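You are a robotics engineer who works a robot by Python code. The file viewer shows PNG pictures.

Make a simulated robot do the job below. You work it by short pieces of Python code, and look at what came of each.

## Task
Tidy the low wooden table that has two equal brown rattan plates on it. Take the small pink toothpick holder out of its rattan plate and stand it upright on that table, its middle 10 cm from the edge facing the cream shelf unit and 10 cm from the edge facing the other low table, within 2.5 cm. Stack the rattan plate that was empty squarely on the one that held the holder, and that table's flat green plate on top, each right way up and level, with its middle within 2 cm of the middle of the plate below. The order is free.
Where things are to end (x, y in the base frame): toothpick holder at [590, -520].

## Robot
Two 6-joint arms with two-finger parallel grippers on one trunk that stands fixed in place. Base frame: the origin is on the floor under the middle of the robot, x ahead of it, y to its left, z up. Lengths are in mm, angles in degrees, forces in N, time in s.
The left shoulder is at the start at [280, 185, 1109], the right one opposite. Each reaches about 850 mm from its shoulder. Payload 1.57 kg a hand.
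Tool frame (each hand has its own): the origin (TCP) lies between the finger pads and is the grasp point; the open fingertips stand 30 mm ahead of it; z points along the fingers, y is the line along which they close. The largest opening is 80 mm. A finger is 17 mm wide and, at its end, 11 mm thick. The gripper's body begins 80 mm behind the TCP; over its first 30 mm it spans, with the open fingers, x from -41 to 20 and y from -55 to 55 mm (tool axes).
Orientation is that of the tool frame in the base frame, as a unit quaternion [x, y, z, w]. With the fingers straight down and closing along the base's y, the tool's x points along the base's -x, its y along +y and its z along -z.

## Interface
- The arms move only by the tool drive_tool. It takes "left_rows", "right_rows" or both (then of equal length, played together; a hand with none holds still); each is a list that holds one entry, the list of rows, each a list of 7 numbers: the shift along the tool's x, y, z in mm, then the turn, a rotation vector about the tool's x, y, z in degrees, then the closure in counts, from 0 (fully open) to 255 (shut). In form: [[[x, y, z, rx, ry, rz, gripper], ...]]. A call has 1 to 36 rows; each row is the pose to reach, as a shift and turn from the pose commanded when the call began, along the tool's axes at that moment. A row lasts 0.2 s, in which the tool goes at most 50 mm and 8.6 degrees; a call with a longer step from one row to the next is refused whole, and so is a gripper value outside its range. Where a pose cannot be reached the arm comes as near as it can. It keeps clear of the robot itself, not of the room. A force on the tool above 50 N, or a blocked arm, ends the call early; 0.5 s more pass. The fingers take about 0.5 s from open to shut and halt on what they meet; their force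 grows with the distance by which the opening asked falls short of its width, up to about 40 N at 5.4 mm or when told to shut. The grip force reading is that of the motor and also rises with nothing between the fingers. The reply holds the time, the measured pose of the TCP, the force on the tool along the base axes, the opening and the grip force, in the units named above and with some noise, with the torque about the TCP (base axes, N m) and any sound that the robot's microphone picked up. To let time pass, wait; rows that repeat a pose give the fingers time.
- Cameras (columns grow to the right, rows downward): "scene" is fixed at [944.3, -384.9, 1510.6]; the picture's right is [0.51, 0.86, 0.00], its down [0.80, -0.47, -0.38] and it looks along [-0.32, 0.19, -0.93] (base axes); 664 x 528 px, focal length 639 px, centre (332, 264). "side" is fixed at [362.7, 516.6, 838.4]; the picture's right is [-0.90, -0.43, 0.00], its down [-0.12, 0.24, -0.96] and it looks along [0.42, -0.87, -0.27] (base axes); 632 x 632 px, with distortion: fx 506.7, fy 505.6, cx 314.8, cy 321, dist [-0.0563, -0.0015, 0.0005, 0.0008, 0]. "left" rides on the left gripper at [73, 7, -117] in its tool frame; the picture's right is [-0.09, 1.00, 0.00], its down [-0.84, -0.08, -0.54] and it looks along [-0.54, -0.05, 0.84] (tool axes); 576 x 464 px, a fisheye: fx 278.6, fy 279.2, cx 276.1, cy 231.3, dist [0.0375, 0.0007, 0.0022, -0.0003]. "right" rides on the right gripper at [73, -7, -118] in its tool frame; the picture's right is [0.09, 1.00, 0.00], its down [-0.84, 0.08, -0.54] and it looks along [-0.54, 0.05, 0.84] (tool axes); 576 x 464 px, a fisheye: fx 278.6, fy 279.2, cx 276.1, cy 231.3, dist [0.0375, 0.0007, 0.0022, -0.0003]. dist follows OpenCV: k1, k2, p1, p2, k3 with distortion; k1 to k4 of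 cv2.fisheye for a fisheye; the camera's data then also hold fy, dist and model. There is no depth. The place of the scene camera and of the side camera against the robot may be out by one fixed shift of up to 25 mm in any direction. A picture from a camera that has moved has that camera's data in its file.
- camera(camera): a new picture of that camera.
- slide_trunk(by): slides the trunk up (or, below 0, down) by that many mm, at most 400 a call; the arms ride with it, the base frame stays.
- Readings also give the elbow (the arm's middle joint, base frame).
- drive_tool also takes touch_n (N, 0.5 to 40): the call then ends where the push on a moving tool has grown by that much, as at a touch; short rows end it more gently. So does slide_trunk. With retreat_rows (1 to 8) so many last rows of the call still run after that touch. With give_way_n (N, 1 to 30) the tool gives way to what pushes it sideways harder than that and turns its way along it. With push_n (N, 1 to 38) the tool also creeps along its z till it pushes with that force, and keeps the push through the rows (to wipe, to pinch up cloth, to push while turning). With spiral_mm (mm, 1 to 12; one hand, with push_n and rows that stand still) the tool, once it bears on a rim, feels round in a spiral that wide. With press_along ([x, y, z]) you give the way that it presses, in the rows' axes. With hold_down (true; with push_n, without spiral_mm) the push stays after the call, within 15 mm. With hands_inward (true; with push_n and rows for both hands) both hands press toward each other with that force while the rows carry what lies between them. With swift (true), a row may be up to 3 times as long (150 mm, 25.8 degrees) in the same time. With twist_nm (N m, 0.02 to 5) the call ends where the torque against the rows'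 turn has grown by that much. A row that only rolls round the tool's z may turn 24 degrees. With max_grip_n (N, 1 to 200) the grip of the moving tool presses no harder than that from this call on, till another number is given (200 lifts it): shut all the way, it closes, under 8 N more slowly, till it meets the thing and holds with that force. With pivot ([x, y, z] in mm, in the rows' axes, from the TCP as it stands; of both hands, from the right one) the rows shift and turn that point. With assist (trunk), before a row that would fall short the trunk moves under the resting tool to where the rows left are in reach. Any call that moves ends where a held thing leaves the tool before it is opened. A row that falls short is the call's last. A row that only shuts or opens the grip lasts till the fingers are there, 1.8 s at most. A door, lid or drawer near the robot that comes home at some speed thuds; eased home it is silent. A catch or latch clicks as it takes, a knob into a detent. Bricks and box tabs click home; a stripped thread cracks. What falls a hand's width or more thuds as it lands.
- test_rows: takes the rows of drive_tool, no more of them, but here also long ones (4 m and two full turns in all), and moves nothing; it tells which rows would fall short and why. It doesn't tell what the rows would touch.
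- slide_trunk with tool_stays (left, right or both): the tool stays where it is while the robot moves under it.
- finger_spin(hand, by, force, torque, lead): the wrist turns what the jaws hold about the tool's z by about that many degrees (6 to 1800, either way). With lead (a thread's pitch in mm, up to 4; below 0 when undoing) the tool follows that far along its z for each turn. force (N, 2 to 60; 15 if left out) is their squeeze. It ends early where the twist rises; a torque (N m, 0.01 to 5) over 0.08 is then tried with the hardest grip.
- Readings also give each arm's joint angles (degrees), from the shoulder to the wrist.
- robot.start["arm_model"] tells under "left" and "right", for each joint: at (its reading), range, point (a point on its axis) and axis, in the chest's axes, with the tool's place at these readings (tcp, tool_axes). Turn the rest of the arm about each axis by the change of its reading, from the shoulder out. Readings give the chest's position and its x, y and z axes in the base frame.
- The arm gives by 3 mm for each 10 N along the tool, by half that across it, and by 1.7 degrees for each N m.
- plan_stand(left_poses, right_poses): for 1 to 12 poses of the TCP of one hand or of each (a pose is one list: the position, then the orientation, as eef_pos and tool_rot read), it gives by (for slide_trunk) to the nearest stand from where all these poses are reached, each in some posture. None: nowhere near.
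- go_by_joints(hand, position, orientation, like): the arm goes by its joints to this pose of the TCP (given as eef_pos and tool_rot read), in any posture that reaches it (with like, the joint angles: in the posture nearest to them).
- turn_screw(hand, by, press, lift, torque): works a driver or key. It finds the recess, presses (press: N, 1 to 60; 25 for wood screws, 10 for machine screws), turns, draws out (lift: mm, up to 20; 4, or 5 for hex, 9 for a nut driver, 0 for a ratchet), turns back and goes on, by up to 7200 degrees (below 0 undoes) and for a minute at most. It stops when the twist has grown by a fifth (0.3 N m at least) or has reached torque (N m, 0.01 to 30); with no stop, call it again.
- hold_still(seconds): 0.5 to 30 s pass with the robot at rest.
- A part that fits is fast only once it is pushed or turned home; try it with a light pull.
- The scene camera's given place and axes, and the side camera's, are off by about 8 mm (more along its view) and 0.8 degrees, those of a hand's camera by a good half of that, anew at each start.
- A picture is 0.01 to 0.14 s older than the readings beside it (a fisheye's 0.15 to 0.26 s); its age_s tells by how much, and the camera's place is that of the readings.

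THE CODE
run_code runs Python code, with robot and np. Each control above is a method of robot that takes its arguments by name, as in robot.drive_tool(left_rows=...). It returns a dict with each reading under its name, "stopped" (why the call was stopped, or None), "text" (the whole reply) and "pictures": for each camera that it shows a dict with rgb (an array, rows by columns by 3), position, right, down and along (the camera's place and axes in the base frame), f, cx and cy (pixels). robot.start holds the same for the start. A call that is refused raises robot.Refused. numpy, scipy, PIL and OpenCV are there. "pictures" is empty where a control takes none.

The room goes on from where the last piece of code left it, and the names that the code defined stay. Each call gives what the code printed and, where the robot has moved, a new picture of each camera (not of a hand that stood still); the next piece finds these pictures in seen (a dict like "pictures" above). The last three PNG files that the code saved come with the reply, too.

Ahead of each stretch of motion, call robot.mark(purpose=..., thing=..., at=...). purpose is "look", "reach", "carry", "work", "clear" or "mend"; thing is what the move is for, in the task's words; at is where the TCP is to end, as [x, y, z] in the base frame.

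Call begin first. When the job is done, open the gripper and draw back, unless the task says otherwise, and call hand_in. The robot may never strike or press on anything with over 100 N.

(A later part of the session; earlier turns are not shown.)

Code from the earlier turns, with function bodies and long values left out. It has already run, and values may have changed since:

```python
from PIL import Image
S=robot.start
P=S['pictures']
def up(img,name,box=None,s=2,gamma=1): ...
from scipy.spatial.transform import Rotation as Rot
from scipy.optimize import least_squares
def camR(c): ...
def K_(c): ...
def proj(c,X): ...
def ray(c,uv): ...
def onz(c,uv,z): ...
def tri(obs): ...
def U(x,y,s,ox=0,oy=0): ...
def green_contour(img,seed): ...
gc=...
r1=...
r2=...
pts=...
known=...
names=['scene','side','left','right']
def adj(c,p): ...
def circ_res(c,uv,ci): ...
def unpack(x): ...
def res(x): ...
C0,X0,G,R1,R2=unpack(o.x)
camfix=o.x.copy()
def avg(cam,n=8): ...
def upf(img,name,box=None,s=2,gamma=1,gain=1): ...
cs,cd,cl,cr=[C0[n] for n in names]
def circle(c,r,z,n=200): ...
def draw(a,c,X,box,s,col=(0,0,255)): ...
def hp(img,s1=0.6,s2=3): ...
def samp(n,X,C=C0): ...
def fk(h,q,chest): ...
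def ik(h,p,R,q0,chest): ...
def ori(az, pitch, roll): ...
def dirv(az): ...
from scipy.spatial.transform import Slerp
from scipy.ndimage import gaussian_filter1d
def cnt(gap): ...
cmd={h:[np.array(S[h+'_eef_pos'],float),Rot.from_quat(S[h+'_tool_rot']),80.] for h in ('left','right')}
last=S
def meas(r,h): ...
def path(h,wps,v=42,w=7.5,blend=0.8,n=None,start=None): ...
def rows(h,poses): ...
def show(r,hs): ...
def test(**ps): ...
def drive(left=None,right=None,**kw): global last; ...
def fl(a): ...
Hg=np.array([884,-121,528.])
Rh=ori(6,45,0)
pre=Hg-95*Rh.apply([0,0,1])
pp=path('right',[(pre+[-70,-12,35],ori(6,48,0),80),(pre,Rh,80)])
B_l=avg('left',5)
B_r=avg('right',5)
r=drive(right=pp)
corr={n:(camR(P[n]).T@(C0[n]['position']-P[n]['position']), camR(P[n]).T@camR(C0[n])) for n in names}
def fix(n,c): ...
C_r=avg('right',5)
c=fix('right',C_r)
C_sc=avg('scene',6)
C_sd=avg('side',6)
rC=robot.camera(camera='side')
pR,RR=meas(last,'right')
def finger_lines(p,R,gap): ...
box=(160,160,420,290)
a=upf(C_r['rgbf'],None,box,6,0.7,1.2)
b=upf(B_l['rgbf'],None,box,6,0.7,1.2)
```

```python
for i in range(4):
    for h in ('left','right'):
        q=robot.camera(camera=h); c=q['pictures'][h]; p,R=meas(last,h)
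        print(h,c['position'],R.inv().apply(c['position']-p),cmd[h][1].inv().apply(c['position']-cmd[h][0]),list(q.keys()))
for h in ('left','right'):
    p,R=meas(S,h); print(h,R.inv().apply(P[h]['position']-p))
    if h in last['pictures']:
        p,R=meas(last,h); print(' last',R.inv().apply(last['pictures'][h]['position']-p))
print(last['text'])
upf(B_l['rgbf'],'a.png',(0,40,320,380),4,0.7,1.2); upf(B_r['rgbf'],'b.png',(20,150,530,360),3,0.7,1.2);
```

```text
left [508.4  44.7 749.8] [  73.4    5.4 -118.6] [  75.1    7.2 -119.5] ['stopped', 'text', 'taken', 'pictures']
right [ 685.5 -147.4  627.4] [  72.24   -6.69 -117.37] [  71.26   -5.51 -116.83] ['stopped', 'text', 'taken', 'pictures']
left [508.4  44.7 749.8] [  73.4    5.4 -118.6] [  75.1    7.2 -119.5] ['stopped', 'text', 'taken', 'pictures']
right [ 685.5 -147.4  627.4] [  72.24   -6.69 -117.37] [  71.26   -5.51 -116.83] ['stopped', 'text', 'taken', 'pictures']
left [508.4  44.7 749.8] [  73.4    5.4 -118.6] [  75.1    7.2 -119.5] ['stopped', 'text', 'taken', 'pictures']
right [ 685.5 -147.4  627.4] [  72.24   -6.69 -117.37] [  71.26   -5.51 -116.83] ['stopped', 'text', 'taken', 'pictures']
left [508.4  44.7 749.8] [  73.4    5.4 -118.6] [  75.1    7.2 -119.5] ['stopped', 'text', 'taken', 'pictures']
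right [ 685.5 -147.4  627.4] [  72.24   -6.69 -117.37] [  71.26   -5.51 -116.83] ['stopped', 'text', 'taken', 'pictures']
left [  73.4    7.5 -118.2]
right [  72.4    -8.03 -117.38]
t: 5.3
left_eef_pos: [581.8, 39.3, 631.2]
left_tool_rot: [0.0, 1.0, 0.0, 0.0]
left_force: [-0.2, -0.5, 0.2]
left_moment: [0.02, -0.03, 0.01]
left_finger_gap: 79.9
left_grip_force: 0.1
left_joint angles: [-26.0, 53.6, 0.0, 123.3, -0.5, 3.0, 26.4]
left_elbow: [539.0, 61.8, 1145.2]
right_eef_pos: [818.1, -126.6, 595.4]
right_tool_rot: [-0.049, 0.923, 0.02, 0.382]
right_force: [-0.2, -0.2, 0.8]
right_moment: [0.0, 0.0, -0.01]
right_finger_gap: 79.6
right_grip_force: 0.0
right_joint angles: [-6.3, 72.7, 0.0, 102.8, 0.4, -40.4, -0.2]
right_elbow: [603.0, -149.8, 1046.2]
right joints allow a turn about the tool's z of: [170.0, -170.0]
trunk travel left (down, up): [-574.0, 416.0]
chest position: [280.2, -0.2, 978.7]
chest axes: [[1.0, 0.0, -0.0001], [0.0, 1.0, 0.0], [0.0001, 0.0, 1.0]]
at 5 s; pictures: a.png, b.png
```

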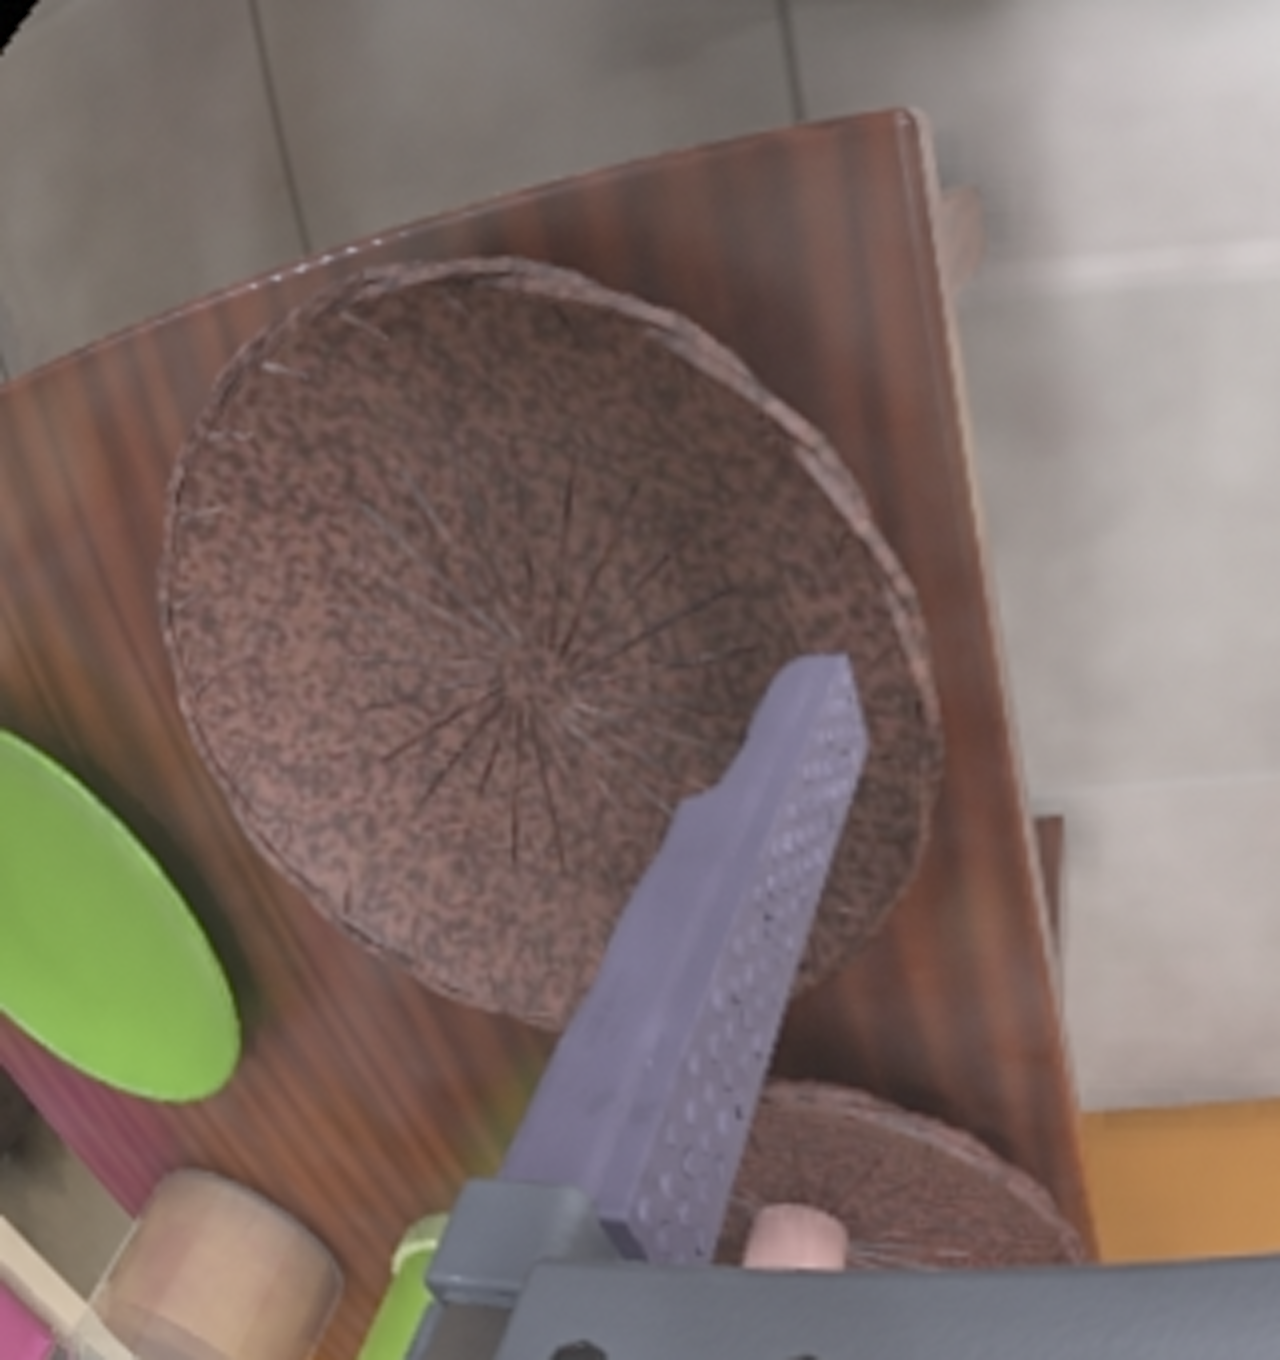

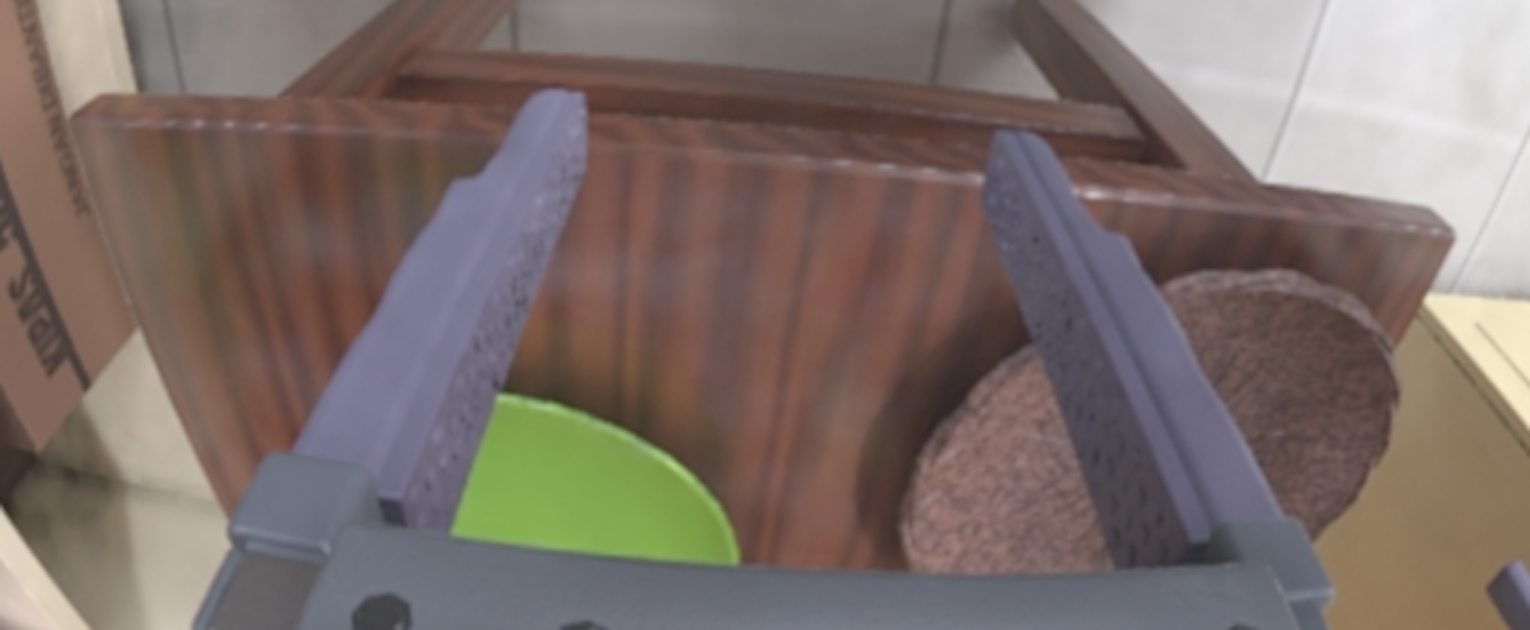

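```python
views={'scene':('scene',P['scene']),'side':('side',P['side']),'left':('left',P['left']),'right':('right',P['right']),'Bl':('left',B_l),'Br':('right',B_r),'Cr':('right',C_r)}
def toolcam(h):
    p,R=meas(S,h); d=dict(P[h]); d['position']=np.array([73,7,-117.4] if h=='left' else [72.7,-7,-117.7]); d['right'],d['down'],d['along']=(R.inv().as_matrix()@camR(P[h])).T; return d
views['Tl']=('left',toolcam('left')); views['Tr']=('right',toolcam('right'))
pts['A'].update(Bl=U(912,108,4,0,40),Br=U(1453,234,3,20,150)); pts['B'].update(Br=U(71,122,3,20,150)); pts['P1'].update(Bl=U(534,680,4,0,40))
pts['H'].update(Cr=U(698,426,6,160,160)); pts['H']['side']=U(418,192,12,170,320); pts['H']['scene']=U(798,880,8,360,260); pts['C'].update(Cr=U(992,267,6,160,160))
pts['T']={'side':U(325,230,8,190,270),'Cr':U(226,608,2.5),'scene':U(762,972,2)}
kn=[k+(1.5,) for k in known[:7]]
pL,RL=meas(last,'left')
kn+=[('side',U(210,705,8,190,270),pR+RR.apply([8.5,50,30]),1.5),('side',U(440,566,8,190,270),pR+RR.apply([8.5,-42,30]),1.5),('side',U(1205,893,8,190,270),pL+RL.apply([-8.5,-40,30]),1.5),('side',U(985,1146,8,190,270),pL+RL.apply([0,50.5,30]),1.5),
     ('scene',U(472,860,8,360,260),pR+RR.apply([-8.5,-45,30]),1),('scene',U(848,572,8,360,260),pR+RR.apply([-8.5,45,30]),1),
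     ('Tr',U(332,131,6,160,160),[8.5,-39.8,30],1),('Tr',U(334,282,6,160,160),[-8.5,-39.8,30],1),('Tr',U(1152,203,6,160,160),[8.5,39.8,30],1),('Tr',U(1120,345,6,160,160),[-8.5,39.8,30],1),
     ('Tl',U(312,262,6,160,160),[8.5,-40,30],1),('Tl',U(346,400,6,160,160),[-8.5,-40,30],1),('Tl',U(1128,191,6,160,160),[8.5,40,30],1),('Tl',U(1123,338,6,160,160),[-8.5,40,30],1)]
rims={'G':dict(gc),'R1':dict(r1),'R2':dict(r2)}
rims['R1']['Bl']=[U(*p,4,0,40) for p in [(158,600),(175,460),(240,350),(350,278),(500,256),(670,310),(820,430),(910,580),(944,750),(915,885),(830,970),(500,1015),(340,930),(230,815),(178,700)]]
rims['R1']['Br']=[U(*p,3,20,150) for p in [(900,520),(935,430),(1000,365),(1200,272),(1280,269),(1360,305),(1402,400),(1360,505)]]
rims['R1']['side']=r1['side']+[U(*p,8,260,360) for p in [(150,500),(420,630),(780,690),(1050,660),(1250,580)]]
rims['R2']['side']=r2['side']+[U(*p,8,120,320) for p in [(180,635),(350,700),(750,712),(1000,660),(1170,570)]]
rims['R2']['Bl']=[U(*p,4,0,40) for p in [(800,1080),(900,1102),(1000,1155),(1075,1225)]]
rims['R2']['Cr']=[U(*p,2.5) for p in [(340,270),(380,180),(470,110),(580,78),(680,61),(820,77),(950,127),(1040,205),(1082,310),(1050,400),(960,460),(830,492),(600,470),(450,420),(370,355)]]
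rims['G']['Bl']=[U(*p,4,0,40) for p in [(10,730),(100,800),(190,910),(241,1030),(215,1090),(150,1100),(60,1050)]]
rims['G']['Br']=[U(*p,3,20,150) for p in [(510,393),(600,418),(680,462),(735,535)]]
def torus_res(c,uv,cen,R,rho,nrm=None):
    t=np.linspace(0,2*np.pi,360,endpoint=False); d=ray(c,uv)
    Rn=np.eye(3) if nrm is None else nrm
    def X(t): return np.stack([R*np.cos(t),R*np.sin(t),0*t],-1)@Rn.T+cen-c['position']
    Y=X(t); D=(Y**2).sum(1)[None]-(d@Y.T)**2; t0=t[D.argmin(1)]
    f=lambda t:((X(t)**2).sum(1)-((X(t)*d).sum(1))**2)
    for it in range(2):
        h=1e-3; a,b,cc=f(t0-h),f(t0),f(t0+h); t0=t0-np.clip(h*(cc-a)/(2*(a-2*b+cc)),-.02,.02)
    Y=X(t0); e=d*(Y*d).sum(1)[:,None]-Y
    Z=cen-c['position']; out=d*(d@Z)[:,None]-Z
    return np.linalg.norm(e,axis=1)*np.sign((e*out).sum(1))-rho, np.linalg.norm(Y,axis=1)/c['f']
extra=[]
def BA(init=None):
    par={'sh':camfix[24:27].copy()}
    for n in names: par['m_'+n]=np.zeros(6)
    for v in views:
        if views[v][0] in('left','right') and v[0]!='T': par['v_'+v]=np.zeros(6)
    for k in pts: par[k]=tri([(fix(*views[v]),uv) for v,uv in pts[k].items()])[0]
    par['G']=np.array([695,-418,502,101.]); par['R']=np.array([623,-130,884,-121,512,116,4.])
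    if init:
        for k in init: par[k]=init[k].copy()
    keys=list(par); off=np.r_[0,np.cumsum([len(par[k]) for k in keys])]
    def un(x): return {k:x[off[i]:off[i+1]] for i,k in enumerate(keys)}
    def cam(p,v):
        n,c=views[v]; m=p['m_'+n]+p.get('v_'+v,0); R=camR(c); d=dict(c)
        d['position']=c['position']+R@m[:3]+(p['sh'] if n in('scene','side') else 0)
        d['right'],d['down'],d['along']=(R@Rot.from_rotvec(np.radians(m[3:])).as_matrix()).T; return d
    def res(x,pr=False):
        p=un(x); C={v:cam(p,v) for v in views}; r=[('sh',p['sh']/12)]
        for k in keys:
            if k in('m_scene','m_side'): r.append((k,p[k]/[5,5,8,.5,.5,.5]))
            elif k[:2]=='m_': r.append((k,p[k]/[3,3,4,.35,.35,.35]))
            elif k[:2]=='v_': r.append((k,p[k]/[.8,.8,.8,.08,.08,.08]))
        for k in pts:
            for v,uv in pts[k].items(): r.append((k+v,(proj(C[v],p[k])[0]-uv)/(2 if k=='T' else .8)))
        for v,uv,Y,s in kn: r.append(('kn'+v,(proj(C[v],Y)[0]-uv)/s))
        r.append(('lev',np.array([p['A'][2]-p['B'][2],p['A'][2]-p['C'][2]])/.7))
        R=p['R']; tor={'G':(p['G'][:3],p['G'][3],1.5),'R1':(R[[0,1,4]],R[5],R[6]),'R2':(R[[2,3,4]],R[5],R[6])}
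        for k in rims:
            for v,uv in rims[k].items():
                e,s=torus_res(C[v],uv,*tor[k]); r.append((k+v,e/np.hypot(s*.9,.3 if k=='G' else .8)))
        for f in extra: r.append(('x',np.atleast_1d(f(p))))
        if pr: print([(k,round(float(np.sqrt(np.mean(e**2))),1)) for k,e in r])
        return np.concatenate([e for k,e in r])
    o=least_squares(res,np.concatenate([par[k] for k in keys]),loss='soft_l1',max_nfev=25,x_scale='jac')
    res(o.x,True); p=un(o.x); sd_=un(np.sqrt(np.diag(np.linalg.inv(o.jac.T@o.jac))))
    for k in keys: print(k,p[k],sd_[k])
    return p,{v:cam(p,v) for v in views}
import time; t0=time.time(); par,CV=BA(); print(time.time()-t0)
def fix(n,c):
    m=par['m_'+n]; R=camR(c); d=dict(c)
    d['position']=c['position']+R@m[:3]+(par['sh'] if n in('scene','side') else 0)
    d['right'],d['down'],d['along']=(R@Rot.from_rotvec(np.radians(m[3:])).as_matrix()).T; return d
```

```text
[('sh', 0.6), ('m_scene', 0.6), ('m_side', 0.2), ('m_left', 0.8), ('m_right', 0.6), ('v_left', 0.4), ('v_right', 0.3), ('v_Bl', 0.4), ('v_Br', 0.4), ('v_Cr', 1.1), ('Ascene', 1.4), ('Aside', 0.3), ('Aleft', 1.1), ('Aright', 0.4), ('ABl', 0.5), ('ABr', 0.8), ('Bscene', 0.3), ('Bside', 0.9), ('Bright', 0.5), ('BBr', 0.6), ('Cscene', 0.4), ('Cside', 0.2), ('Cleft', 0.3), ('CCr', 0.9), ('Hscene', 0.0), ('Hside', 0.5), ('Hleft', 1.7), ('HCr', 0.1), ('P1scene', 0.4), ('P1side', 0.9), ('P1left', 2.0), ('P1Bl', 0.2), ('Tside', 0.1), ('TCr', 0.2), ('Tscene', 0.2), ('knside', 0.3), ('knside', 0.5), ('knside', 0.6), ('knscene', 0.7), ('knscene', 0.4), ('knscene', 0.4), ('knscene', 0.8), ('knside', 0.4), ('knside', 0.2), ('knside', 0.2), ('knside', 0.5), ('knscene', 0.3), ('knscene', 0.4), ('knTr', 0.7), ('knTr', 0.7), ('knTr', 1.7), ('knTr', 2.0), ('knTl', 0.5),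 ('knTl', 0.5), ('knTl', 0.4), ('knTl', 0.2), ('lev', 0.2), ('Gscene', 0.2), ('Gside', 0.3), ('Gleft', 0.3), ('Gright', 0.3), ('GBl', 0.6), ('GBr', 0.2), ('R1scene', 0.5), ('R1side', 0.6), ('R1left', 0.5), ('R1right', 0.6), ('R1Bl', 0.6), ('R1Br', 1.2), ('R2scene', 0.8), ('R2side', 0.5), ('R2left', 0.8), ('R2right', 0.5), ('R2Bl', 0.5), ('R2Cr', 1.3)]
sh [12.15  2.05 -4.63] [4.79 5.05 4.42]
m_scene [ 1.41  2.97  1.47 -0.57  0.12 -0.13] [4.31 5.18 4.62 0.31 0.23 0.12]
m_side [ 0.84 -0.51 -2.38 -0.07 -0.11 -0.09] [4.2  4.16 5.56 0.12 0.15 0.11]
m_left [-2.53 -4.65 -0.81  0.18 -0.04  0.17] [0.61 0.69 0.99 0.18 0.16 0.14]
m_right [-3.58 -0.03 -2.31 -0.16 -0.05 -0.07] [0.93 0.69 1.34 0.18 0.18 0.13]
v_left [-0.16 -0.28 -0.64  0.03 -0.01  0.  ] [0.68 0.76 0.94 0.08 0.07 0.07]
v_right [-0.03  0.58  0.22 -0.02 -0.    0.01] [0.7  0.83 0.77 0.08 0.07 0.08]
v_Bl [-0.18  0.51  0.52 -0.03 -0.    0.01] [0.65 0.74 0.85 0.08 0.07 0.08]
v_Br [ 0.61  0.22 -0.3  -0.01  0.02  0.01] [0.86 0.67 0.79 0.08 0.08 0.08]
v_Cr [-0.24 -0.4  -2.1   0.01 -0.   -0.03] [0.71 0.7  1.6  0.08 0.08 0.08]
A [496.53  -1.25 475.67] [0.85 0.95 1.11]
B [ 496.1  -617.47  475.86] [1.36 2.07 1.24]
C [1112.23   -2.37  475.8 ] [1.95 1.36 1.19]
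H [ 884.16 -120.26  583.02] [1.25 0.87 0.96]
P1 [ 624.2  -130.76  491.97] [1.1  1.2  1.61]
T [ 961.4  -304.77  599.73] [2.44 2.17 2.12]
G [ 696.55 -418.8   502.54  101.17] [0.93 1.08 1.09 0.35]
R [ 624.13 -129.93  885.8  -119.63  510.33  114.44    5.45] [0.71 0.7  1.12 0.8  0.84 1.03 0.84]
9.810520648956299
at 5 s; pictures: none, as the robot has not moved
```

```python
Hg=np.array([885,-120.5,533.])
robot.mark(purpose='reach',thing='pink toothpick holder',at=fl(Hg))
pp=path('right',[(Hg,Rh,72)],v=28)
pp+=[[Hg,Rh,0]]
r=drive(right=pp,max_grip_n=15)
print(r['text'])
```

```text
stopped: None t 9.8 {}
right ('eef_pos', [886.8, -120.0, 533.4]) ('force', [0.0, 0.4, 0.8]) ('moment', [-0.04, 0.02, 0.01]) ('finger_gap', 39.2) ('grip_force', 12.3) ('joint angles', [-6.0, 87.1, 0.0, 75.5, -0.5, -27.8, 0.6]) cmd [ 885.  -120.5  533. ] dR [ 0.34 -0.1   0.09]
t: 9.8
left_eef_pos: [581.8, 39.3, 631.1]
left_tool_rot: [0.0, 1.0, 0.0, 0.0]
left_force: [0.1, -0.2, -0.3]
left_moment: [0.01, -0.01, 0.01]
left_finger_gap: 79.9
left_grip_force: 0.1
left_joint angles: [-26.0, 53.6, 0.0, 123.3, -0.5, 3.0, 26.4]
left_elbow: [536.4, 58.7, 1144.6]
right_eef_pos: [886.8, -120.0, 533.4]
right_tool_rot: [-0.048, 0.922, 0.023, 0.383]
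right_force: [0.0, 0.4, 0.8]
right_moment: [-0.04, 0.02, 0.01]
right_finger_gap: 39.2
right_grip_force: 12.3
right_joint angles: [-6.0, 87.1, 0.0, 75.5, -0.5, -27.8, 0.6]
right_elbow: [607.1, -150.9, 960.5]
right joints allow a turn about the tool's z of: [170.0, -170.0]
trunk travel left (down, up): [-574.0, 416.0]
chest position: [280.2, -0.2, 978.7]
chest axes: [[1.0, 0.0, -0.0001], [0.0, 1.0, 0.0], [0.0001, 0.0, 1.0]]
at 10 s; pictures: scene, right, side
```

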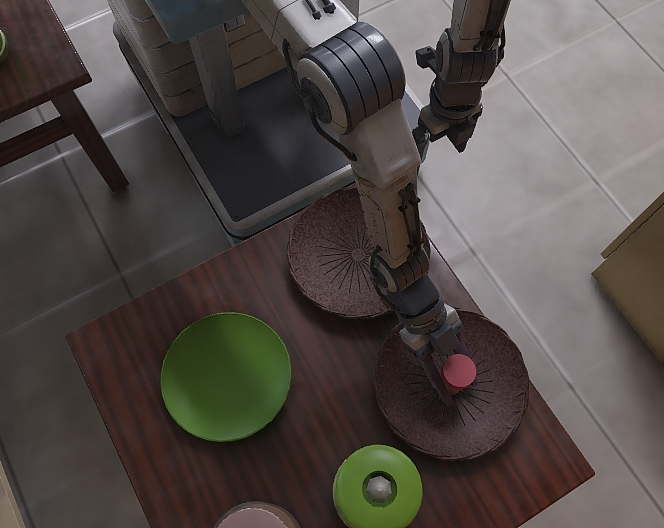

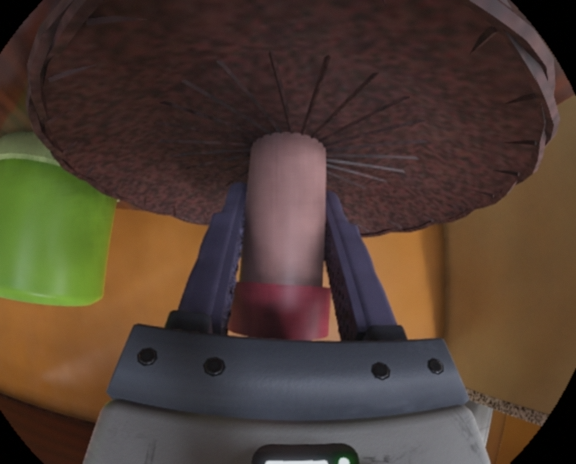

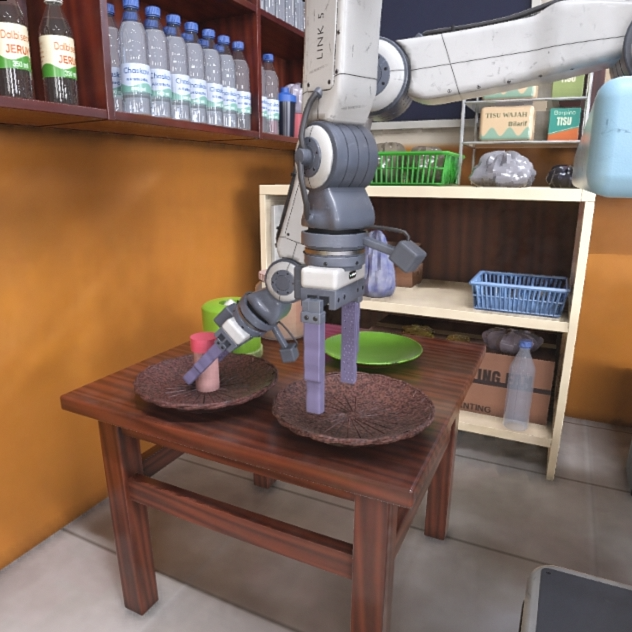

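```python
D_r=avg('right',4)
Hp=np.array([591,-520,517.5]); Rp=ori(-55,45,0)
robot.mark(purpose='carry',thing='pink toothpick holder',at=fl(Hp))
pp=path('right',[(Hg+[-5,-3,65],Rh,0),(Hp+[0,0,80],Rp,0),(Hp+[0,0,18],Rp,0)],blend=0.7)
for p in pp: print(p[0])
t=robot.test_rows(right_rows=rows('right',pp))['text']; print(t)
if 'every row' in t: r=drive(right=pp)
```

```text
[ 884.44 -120.91  538.98]
[ 882.38 -122.63  557.62]
[ 876.37 -129.43  582.01]
[ 859.26 -152.07  596.12]
[ 835.43 -184.65  597.88]
[ 810.71 -218.57  597.88]
[ 785.96 -252.52  597.84]
[ 761.21 -286.48  597.79]
[ 736.46 -320.43  597.75]
[ 711.71 -354.39  597.71]
[ 686.96 -388.34  597.67]
[ 662.21 -422.3   597.62]
[ 637.48 -456.23  597.55]
[ 613.58 -489.01  596.06]
[ 596.66 -512.23  583.37]
[ 591.88 -518.8   559.35]
[ 591.13 -519.82  541.45]
[ 591.  -520.   535.5]
every row is in reach
stopped: None t 13.9 {}
right ('eef_pos', [591.4, -518.7, 535.3]) ('force', [0.1, 0.3, 0.2]) ('moment', [0.0, 0.03, 0.01]) ('finger_gap', 39.2) ('grip_force', 11.5) ('joint angles', [42.9, 82.4, 0.0, 110.4, 9.9, -57.3, 3.4]) cmd [ 591.  -520.   535.5] dR [ 0.39 -0.01 -0.03]
at 14 s; pictures: scene, right, side
```

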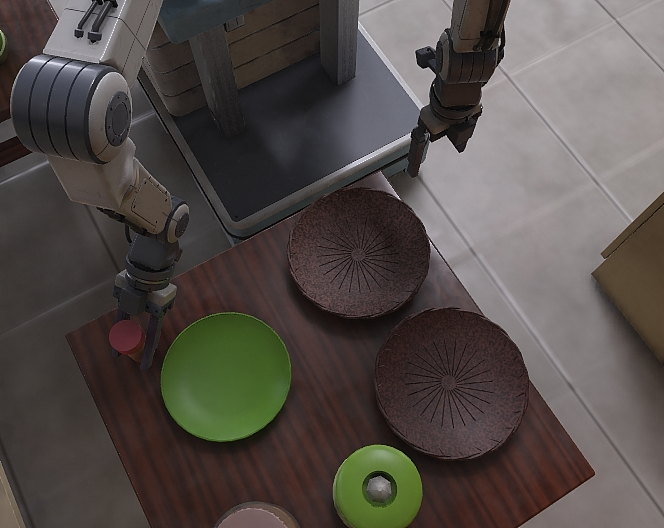

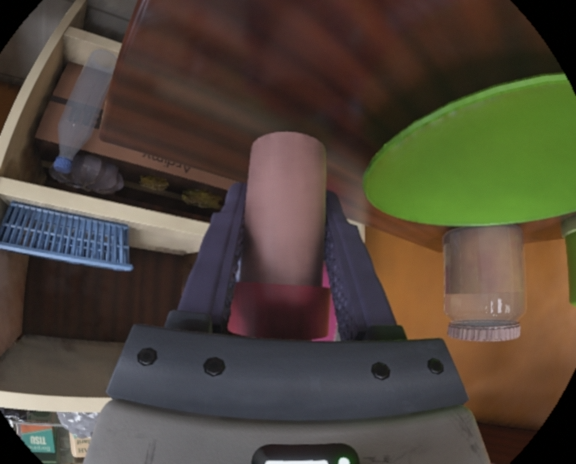

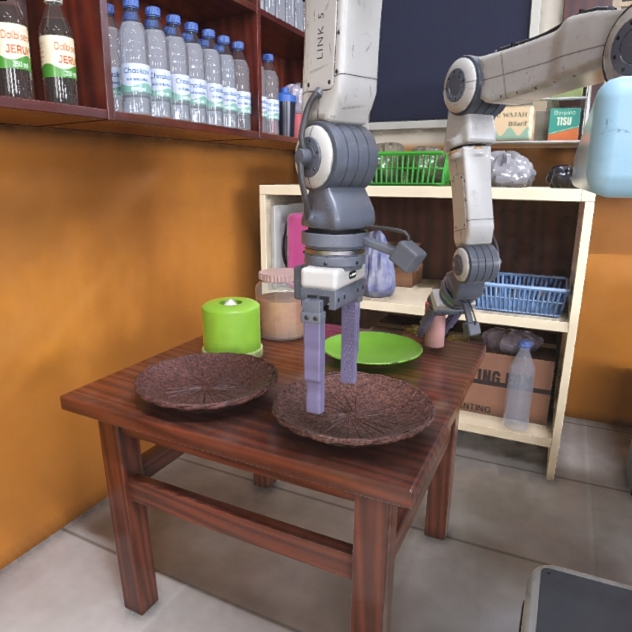

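```python
E_r=avg('right',4); E_sc=avg('scene',6); E_sd=avg('side',6)
zs=[531.5,527.5,524,521.5,520,518.8,517.6,516.4,515.2,514,513,512]
r=drive(right=[[np.r_[Hp[:2],z],Rp,0] for z in zs],touch_n=3)
print(r['text'])
```

```text
stopped: stopped in row 8 (right hand): the force on the tool changed by as much as was asked; the commanded pose now lies on the row's line, as far along as the tool got t 15.9 {}
right ('eef_pos', [591.9, -519.4, 520.7]) ('force', [0.5, -0.3, 1.2]) ('moment', [0.0, -0.01, -0.02]) ('finger_gap', 39.2) ('grip_force', 12.1) ('joint angles', [42.9, 85.0, 0.0, 107.7, 9.9, -57.3, 3.4]) cmd [ 591.9 -519.4  520.7] dR [0. 0. 0.]
t: 15.9
left_eef_pos: [582.4, 37.5, 631.8]
left_tool_rot: [0.001, 1.0, 0.0, 0.0]
left_force: [-0.6, -0.2, 0.8]
left_moment: [0.0, 0.01, -0.01]
left_finger_gap: 79.9
left_grip_force: 0.1
left_joint angles: [-26.0, 53.6, 0.0, 123.3, -0.5, 3.0, 26.4]
left_elbow: [536.4, 58.7, 1144.6]
right_eef_pos: [591.9, -519.4, 520.7]
right_tool_rot: [0.428, 0.819, -0.174, 0.339]
right_force: [0.5, -0.3, 1.2]
right_moment: [0.0, -0.01, -0.02]
right_finger_gap: 39.2
right_grip_force: 12.1
right_joint angles: [42.9, 85.0, 0.0, 107.7, 9.9, -57.3, 3.4]
right_elbow: [520.7, -409.3, 971.2]
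right joints allow a turn about the tool's z of: [170.0, -170.0]
trunk travel left (down, up): [-574.0, 416.0]
chest position: [280.2, -0.3, 978.6]
chest axes: [[1.0, 0.0, -0.0001], [0.0, 1.0, 0.0001], [0.0001, -0.0001, 1.0]]
stopped in row 8 (right hand): the force on the tool changed by as much as was asked; the commanded pose now lies on the row's line, as far along as the tool got
at 16 s; pictures: scene, right, side
```

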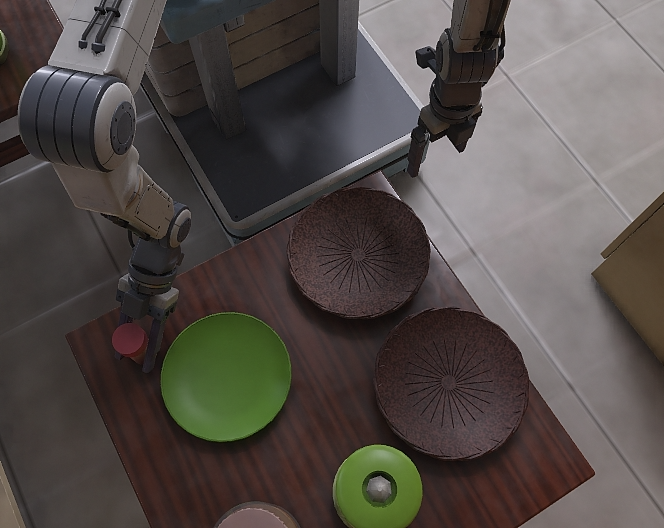

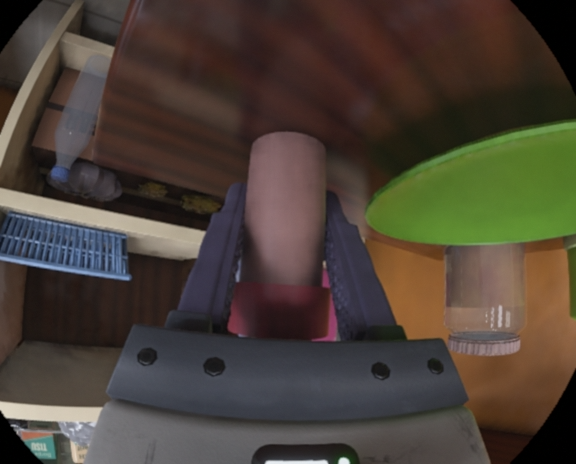

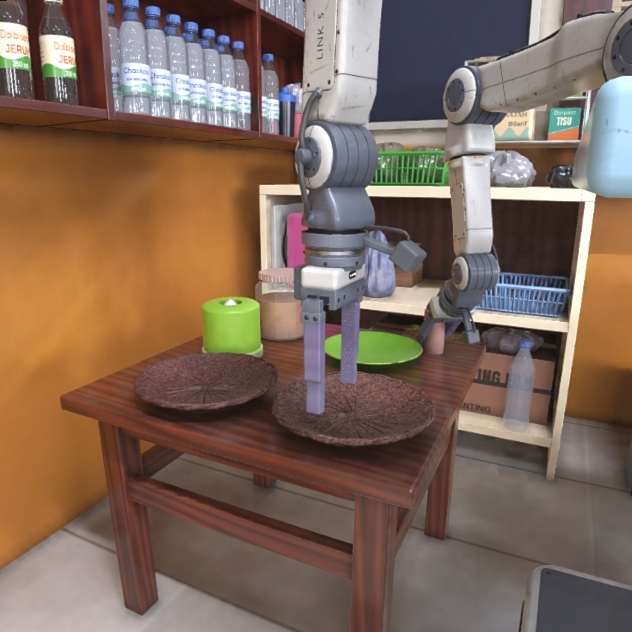

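```python
F_r=avg('right',10)
cmd['right']=[np.array([591,-520,520.7]),Rp,0]
upf(F_r['rgbf'],'a.png',(340,80,576,270),6,0.6,2.2)
upf(E_r['rgbf'],'b.png',(340,40,576,240),6,0.6,2.2)
c=fix('right',F_r)
box=(190,100,390,360); a=upf(c['rgbf'],None,box,4,0.7,1.3)
for rr,z in [(24,570.5),(24,549),(20,549),(20,475.7)]: draw(a,c,circle([591.5,-519.5],rr,z),box,4)
Image.fromarray(a).save('c.png')
```

```text
at 16 s; pictures: a.png, b.png, c.png
```

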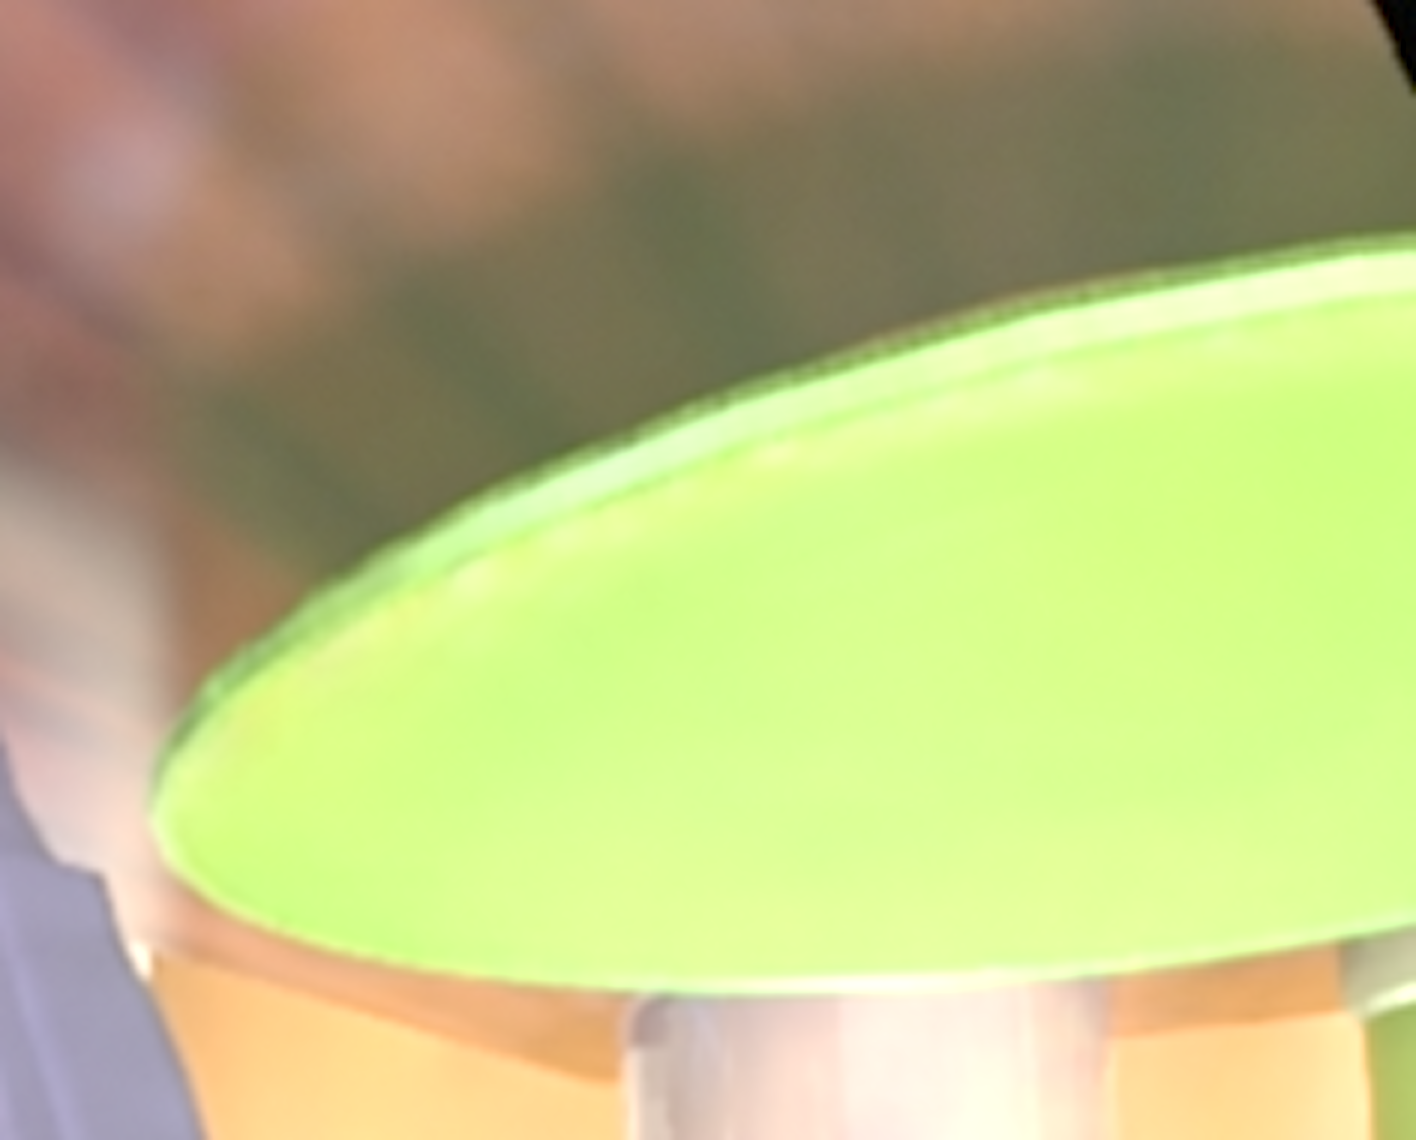

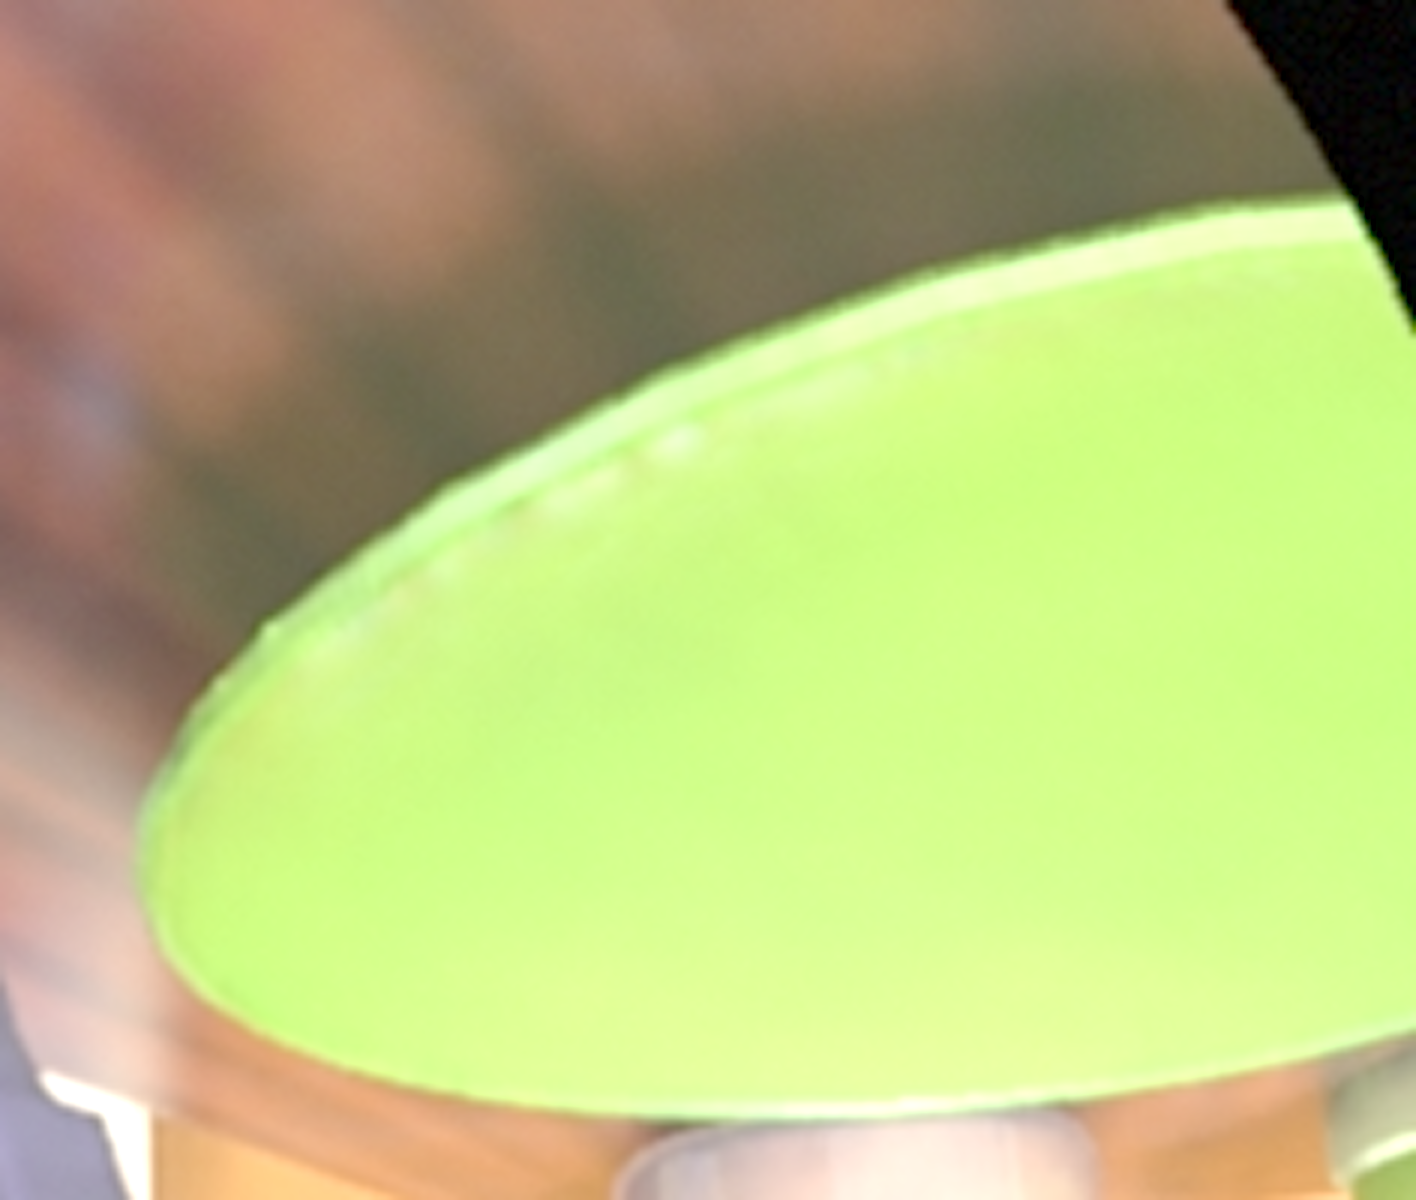

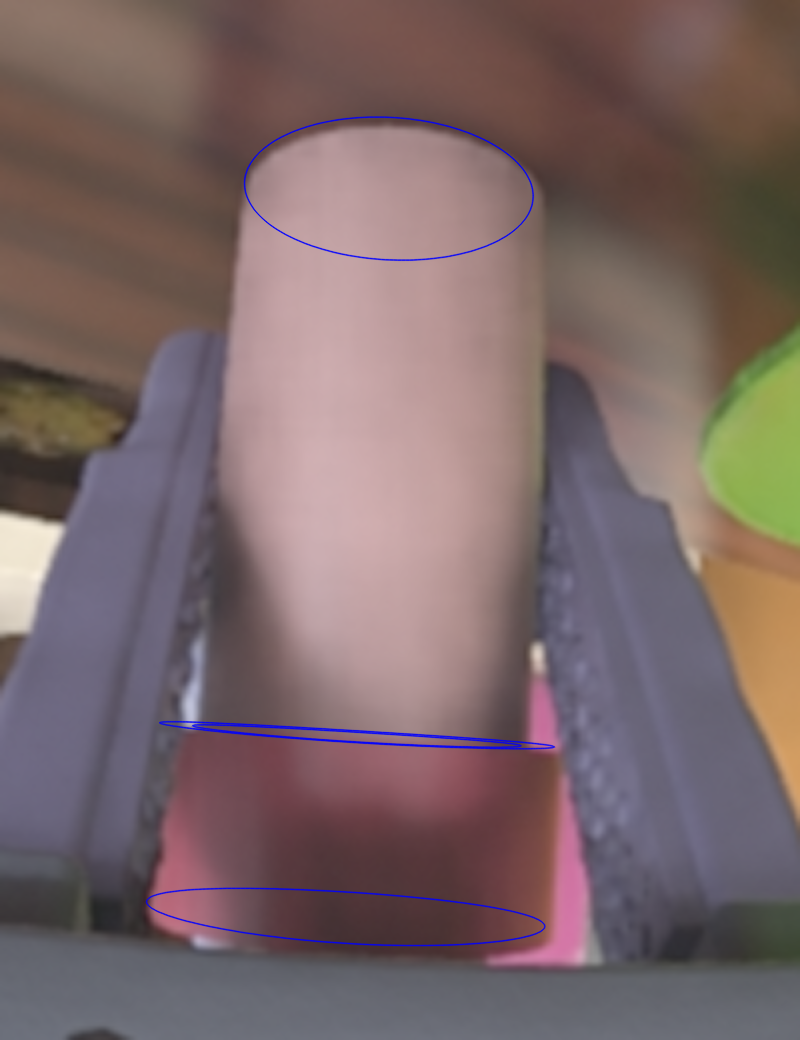

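```python
p0=cmd['right'][0]; back=p0-115*Rp.apply([0,0,1])
robot.mark(purpose='clear',thing='pink toothpick holder',at=fl(back))
pp=[[p0,Rp,54]]+path('right',[(back,Rp,54)],v=32,start=[p0,Rp,54])
r=drive(right=pp)
G_r=avg('right',5); G_sc=avg('scene',6); G_sd=avg('side',6)
def gcont(img,seed,n=30,keep=None):
    g=green_contour(img,seed)
    if keep is not None: g=g[keep(g)]
    return g[np.linspace(0,len(g)-1,n).astype(int)]
upf(D_r['rgbf'],'a.png',(0,0,576,260),2.7,0.6,1.6);
upf(G_sc['rgbf'],'b.png',(270,170,550,480),4.5,0.6,1.6);
```

```text
stopped: None t 18.2 {}
right ('eef_pos', [546.8, -453.4, 601.5]) ('force', [1.2, -0.7, 0.2]) ('moment', [-0.01, 0.01, -0.02]) ('finger_gap', 54.1) ('grip_force', 0.0) ('joint angles', [38.7, 73.9, 0.0, 133.3, 11.9, -71.2, 8.0]) cmd [ 544.36 -453.39  602.02] dR [ 0.39 -0.01 -0.03]
at 18 s; pictures: scene, right, side, a.png, b.png
```

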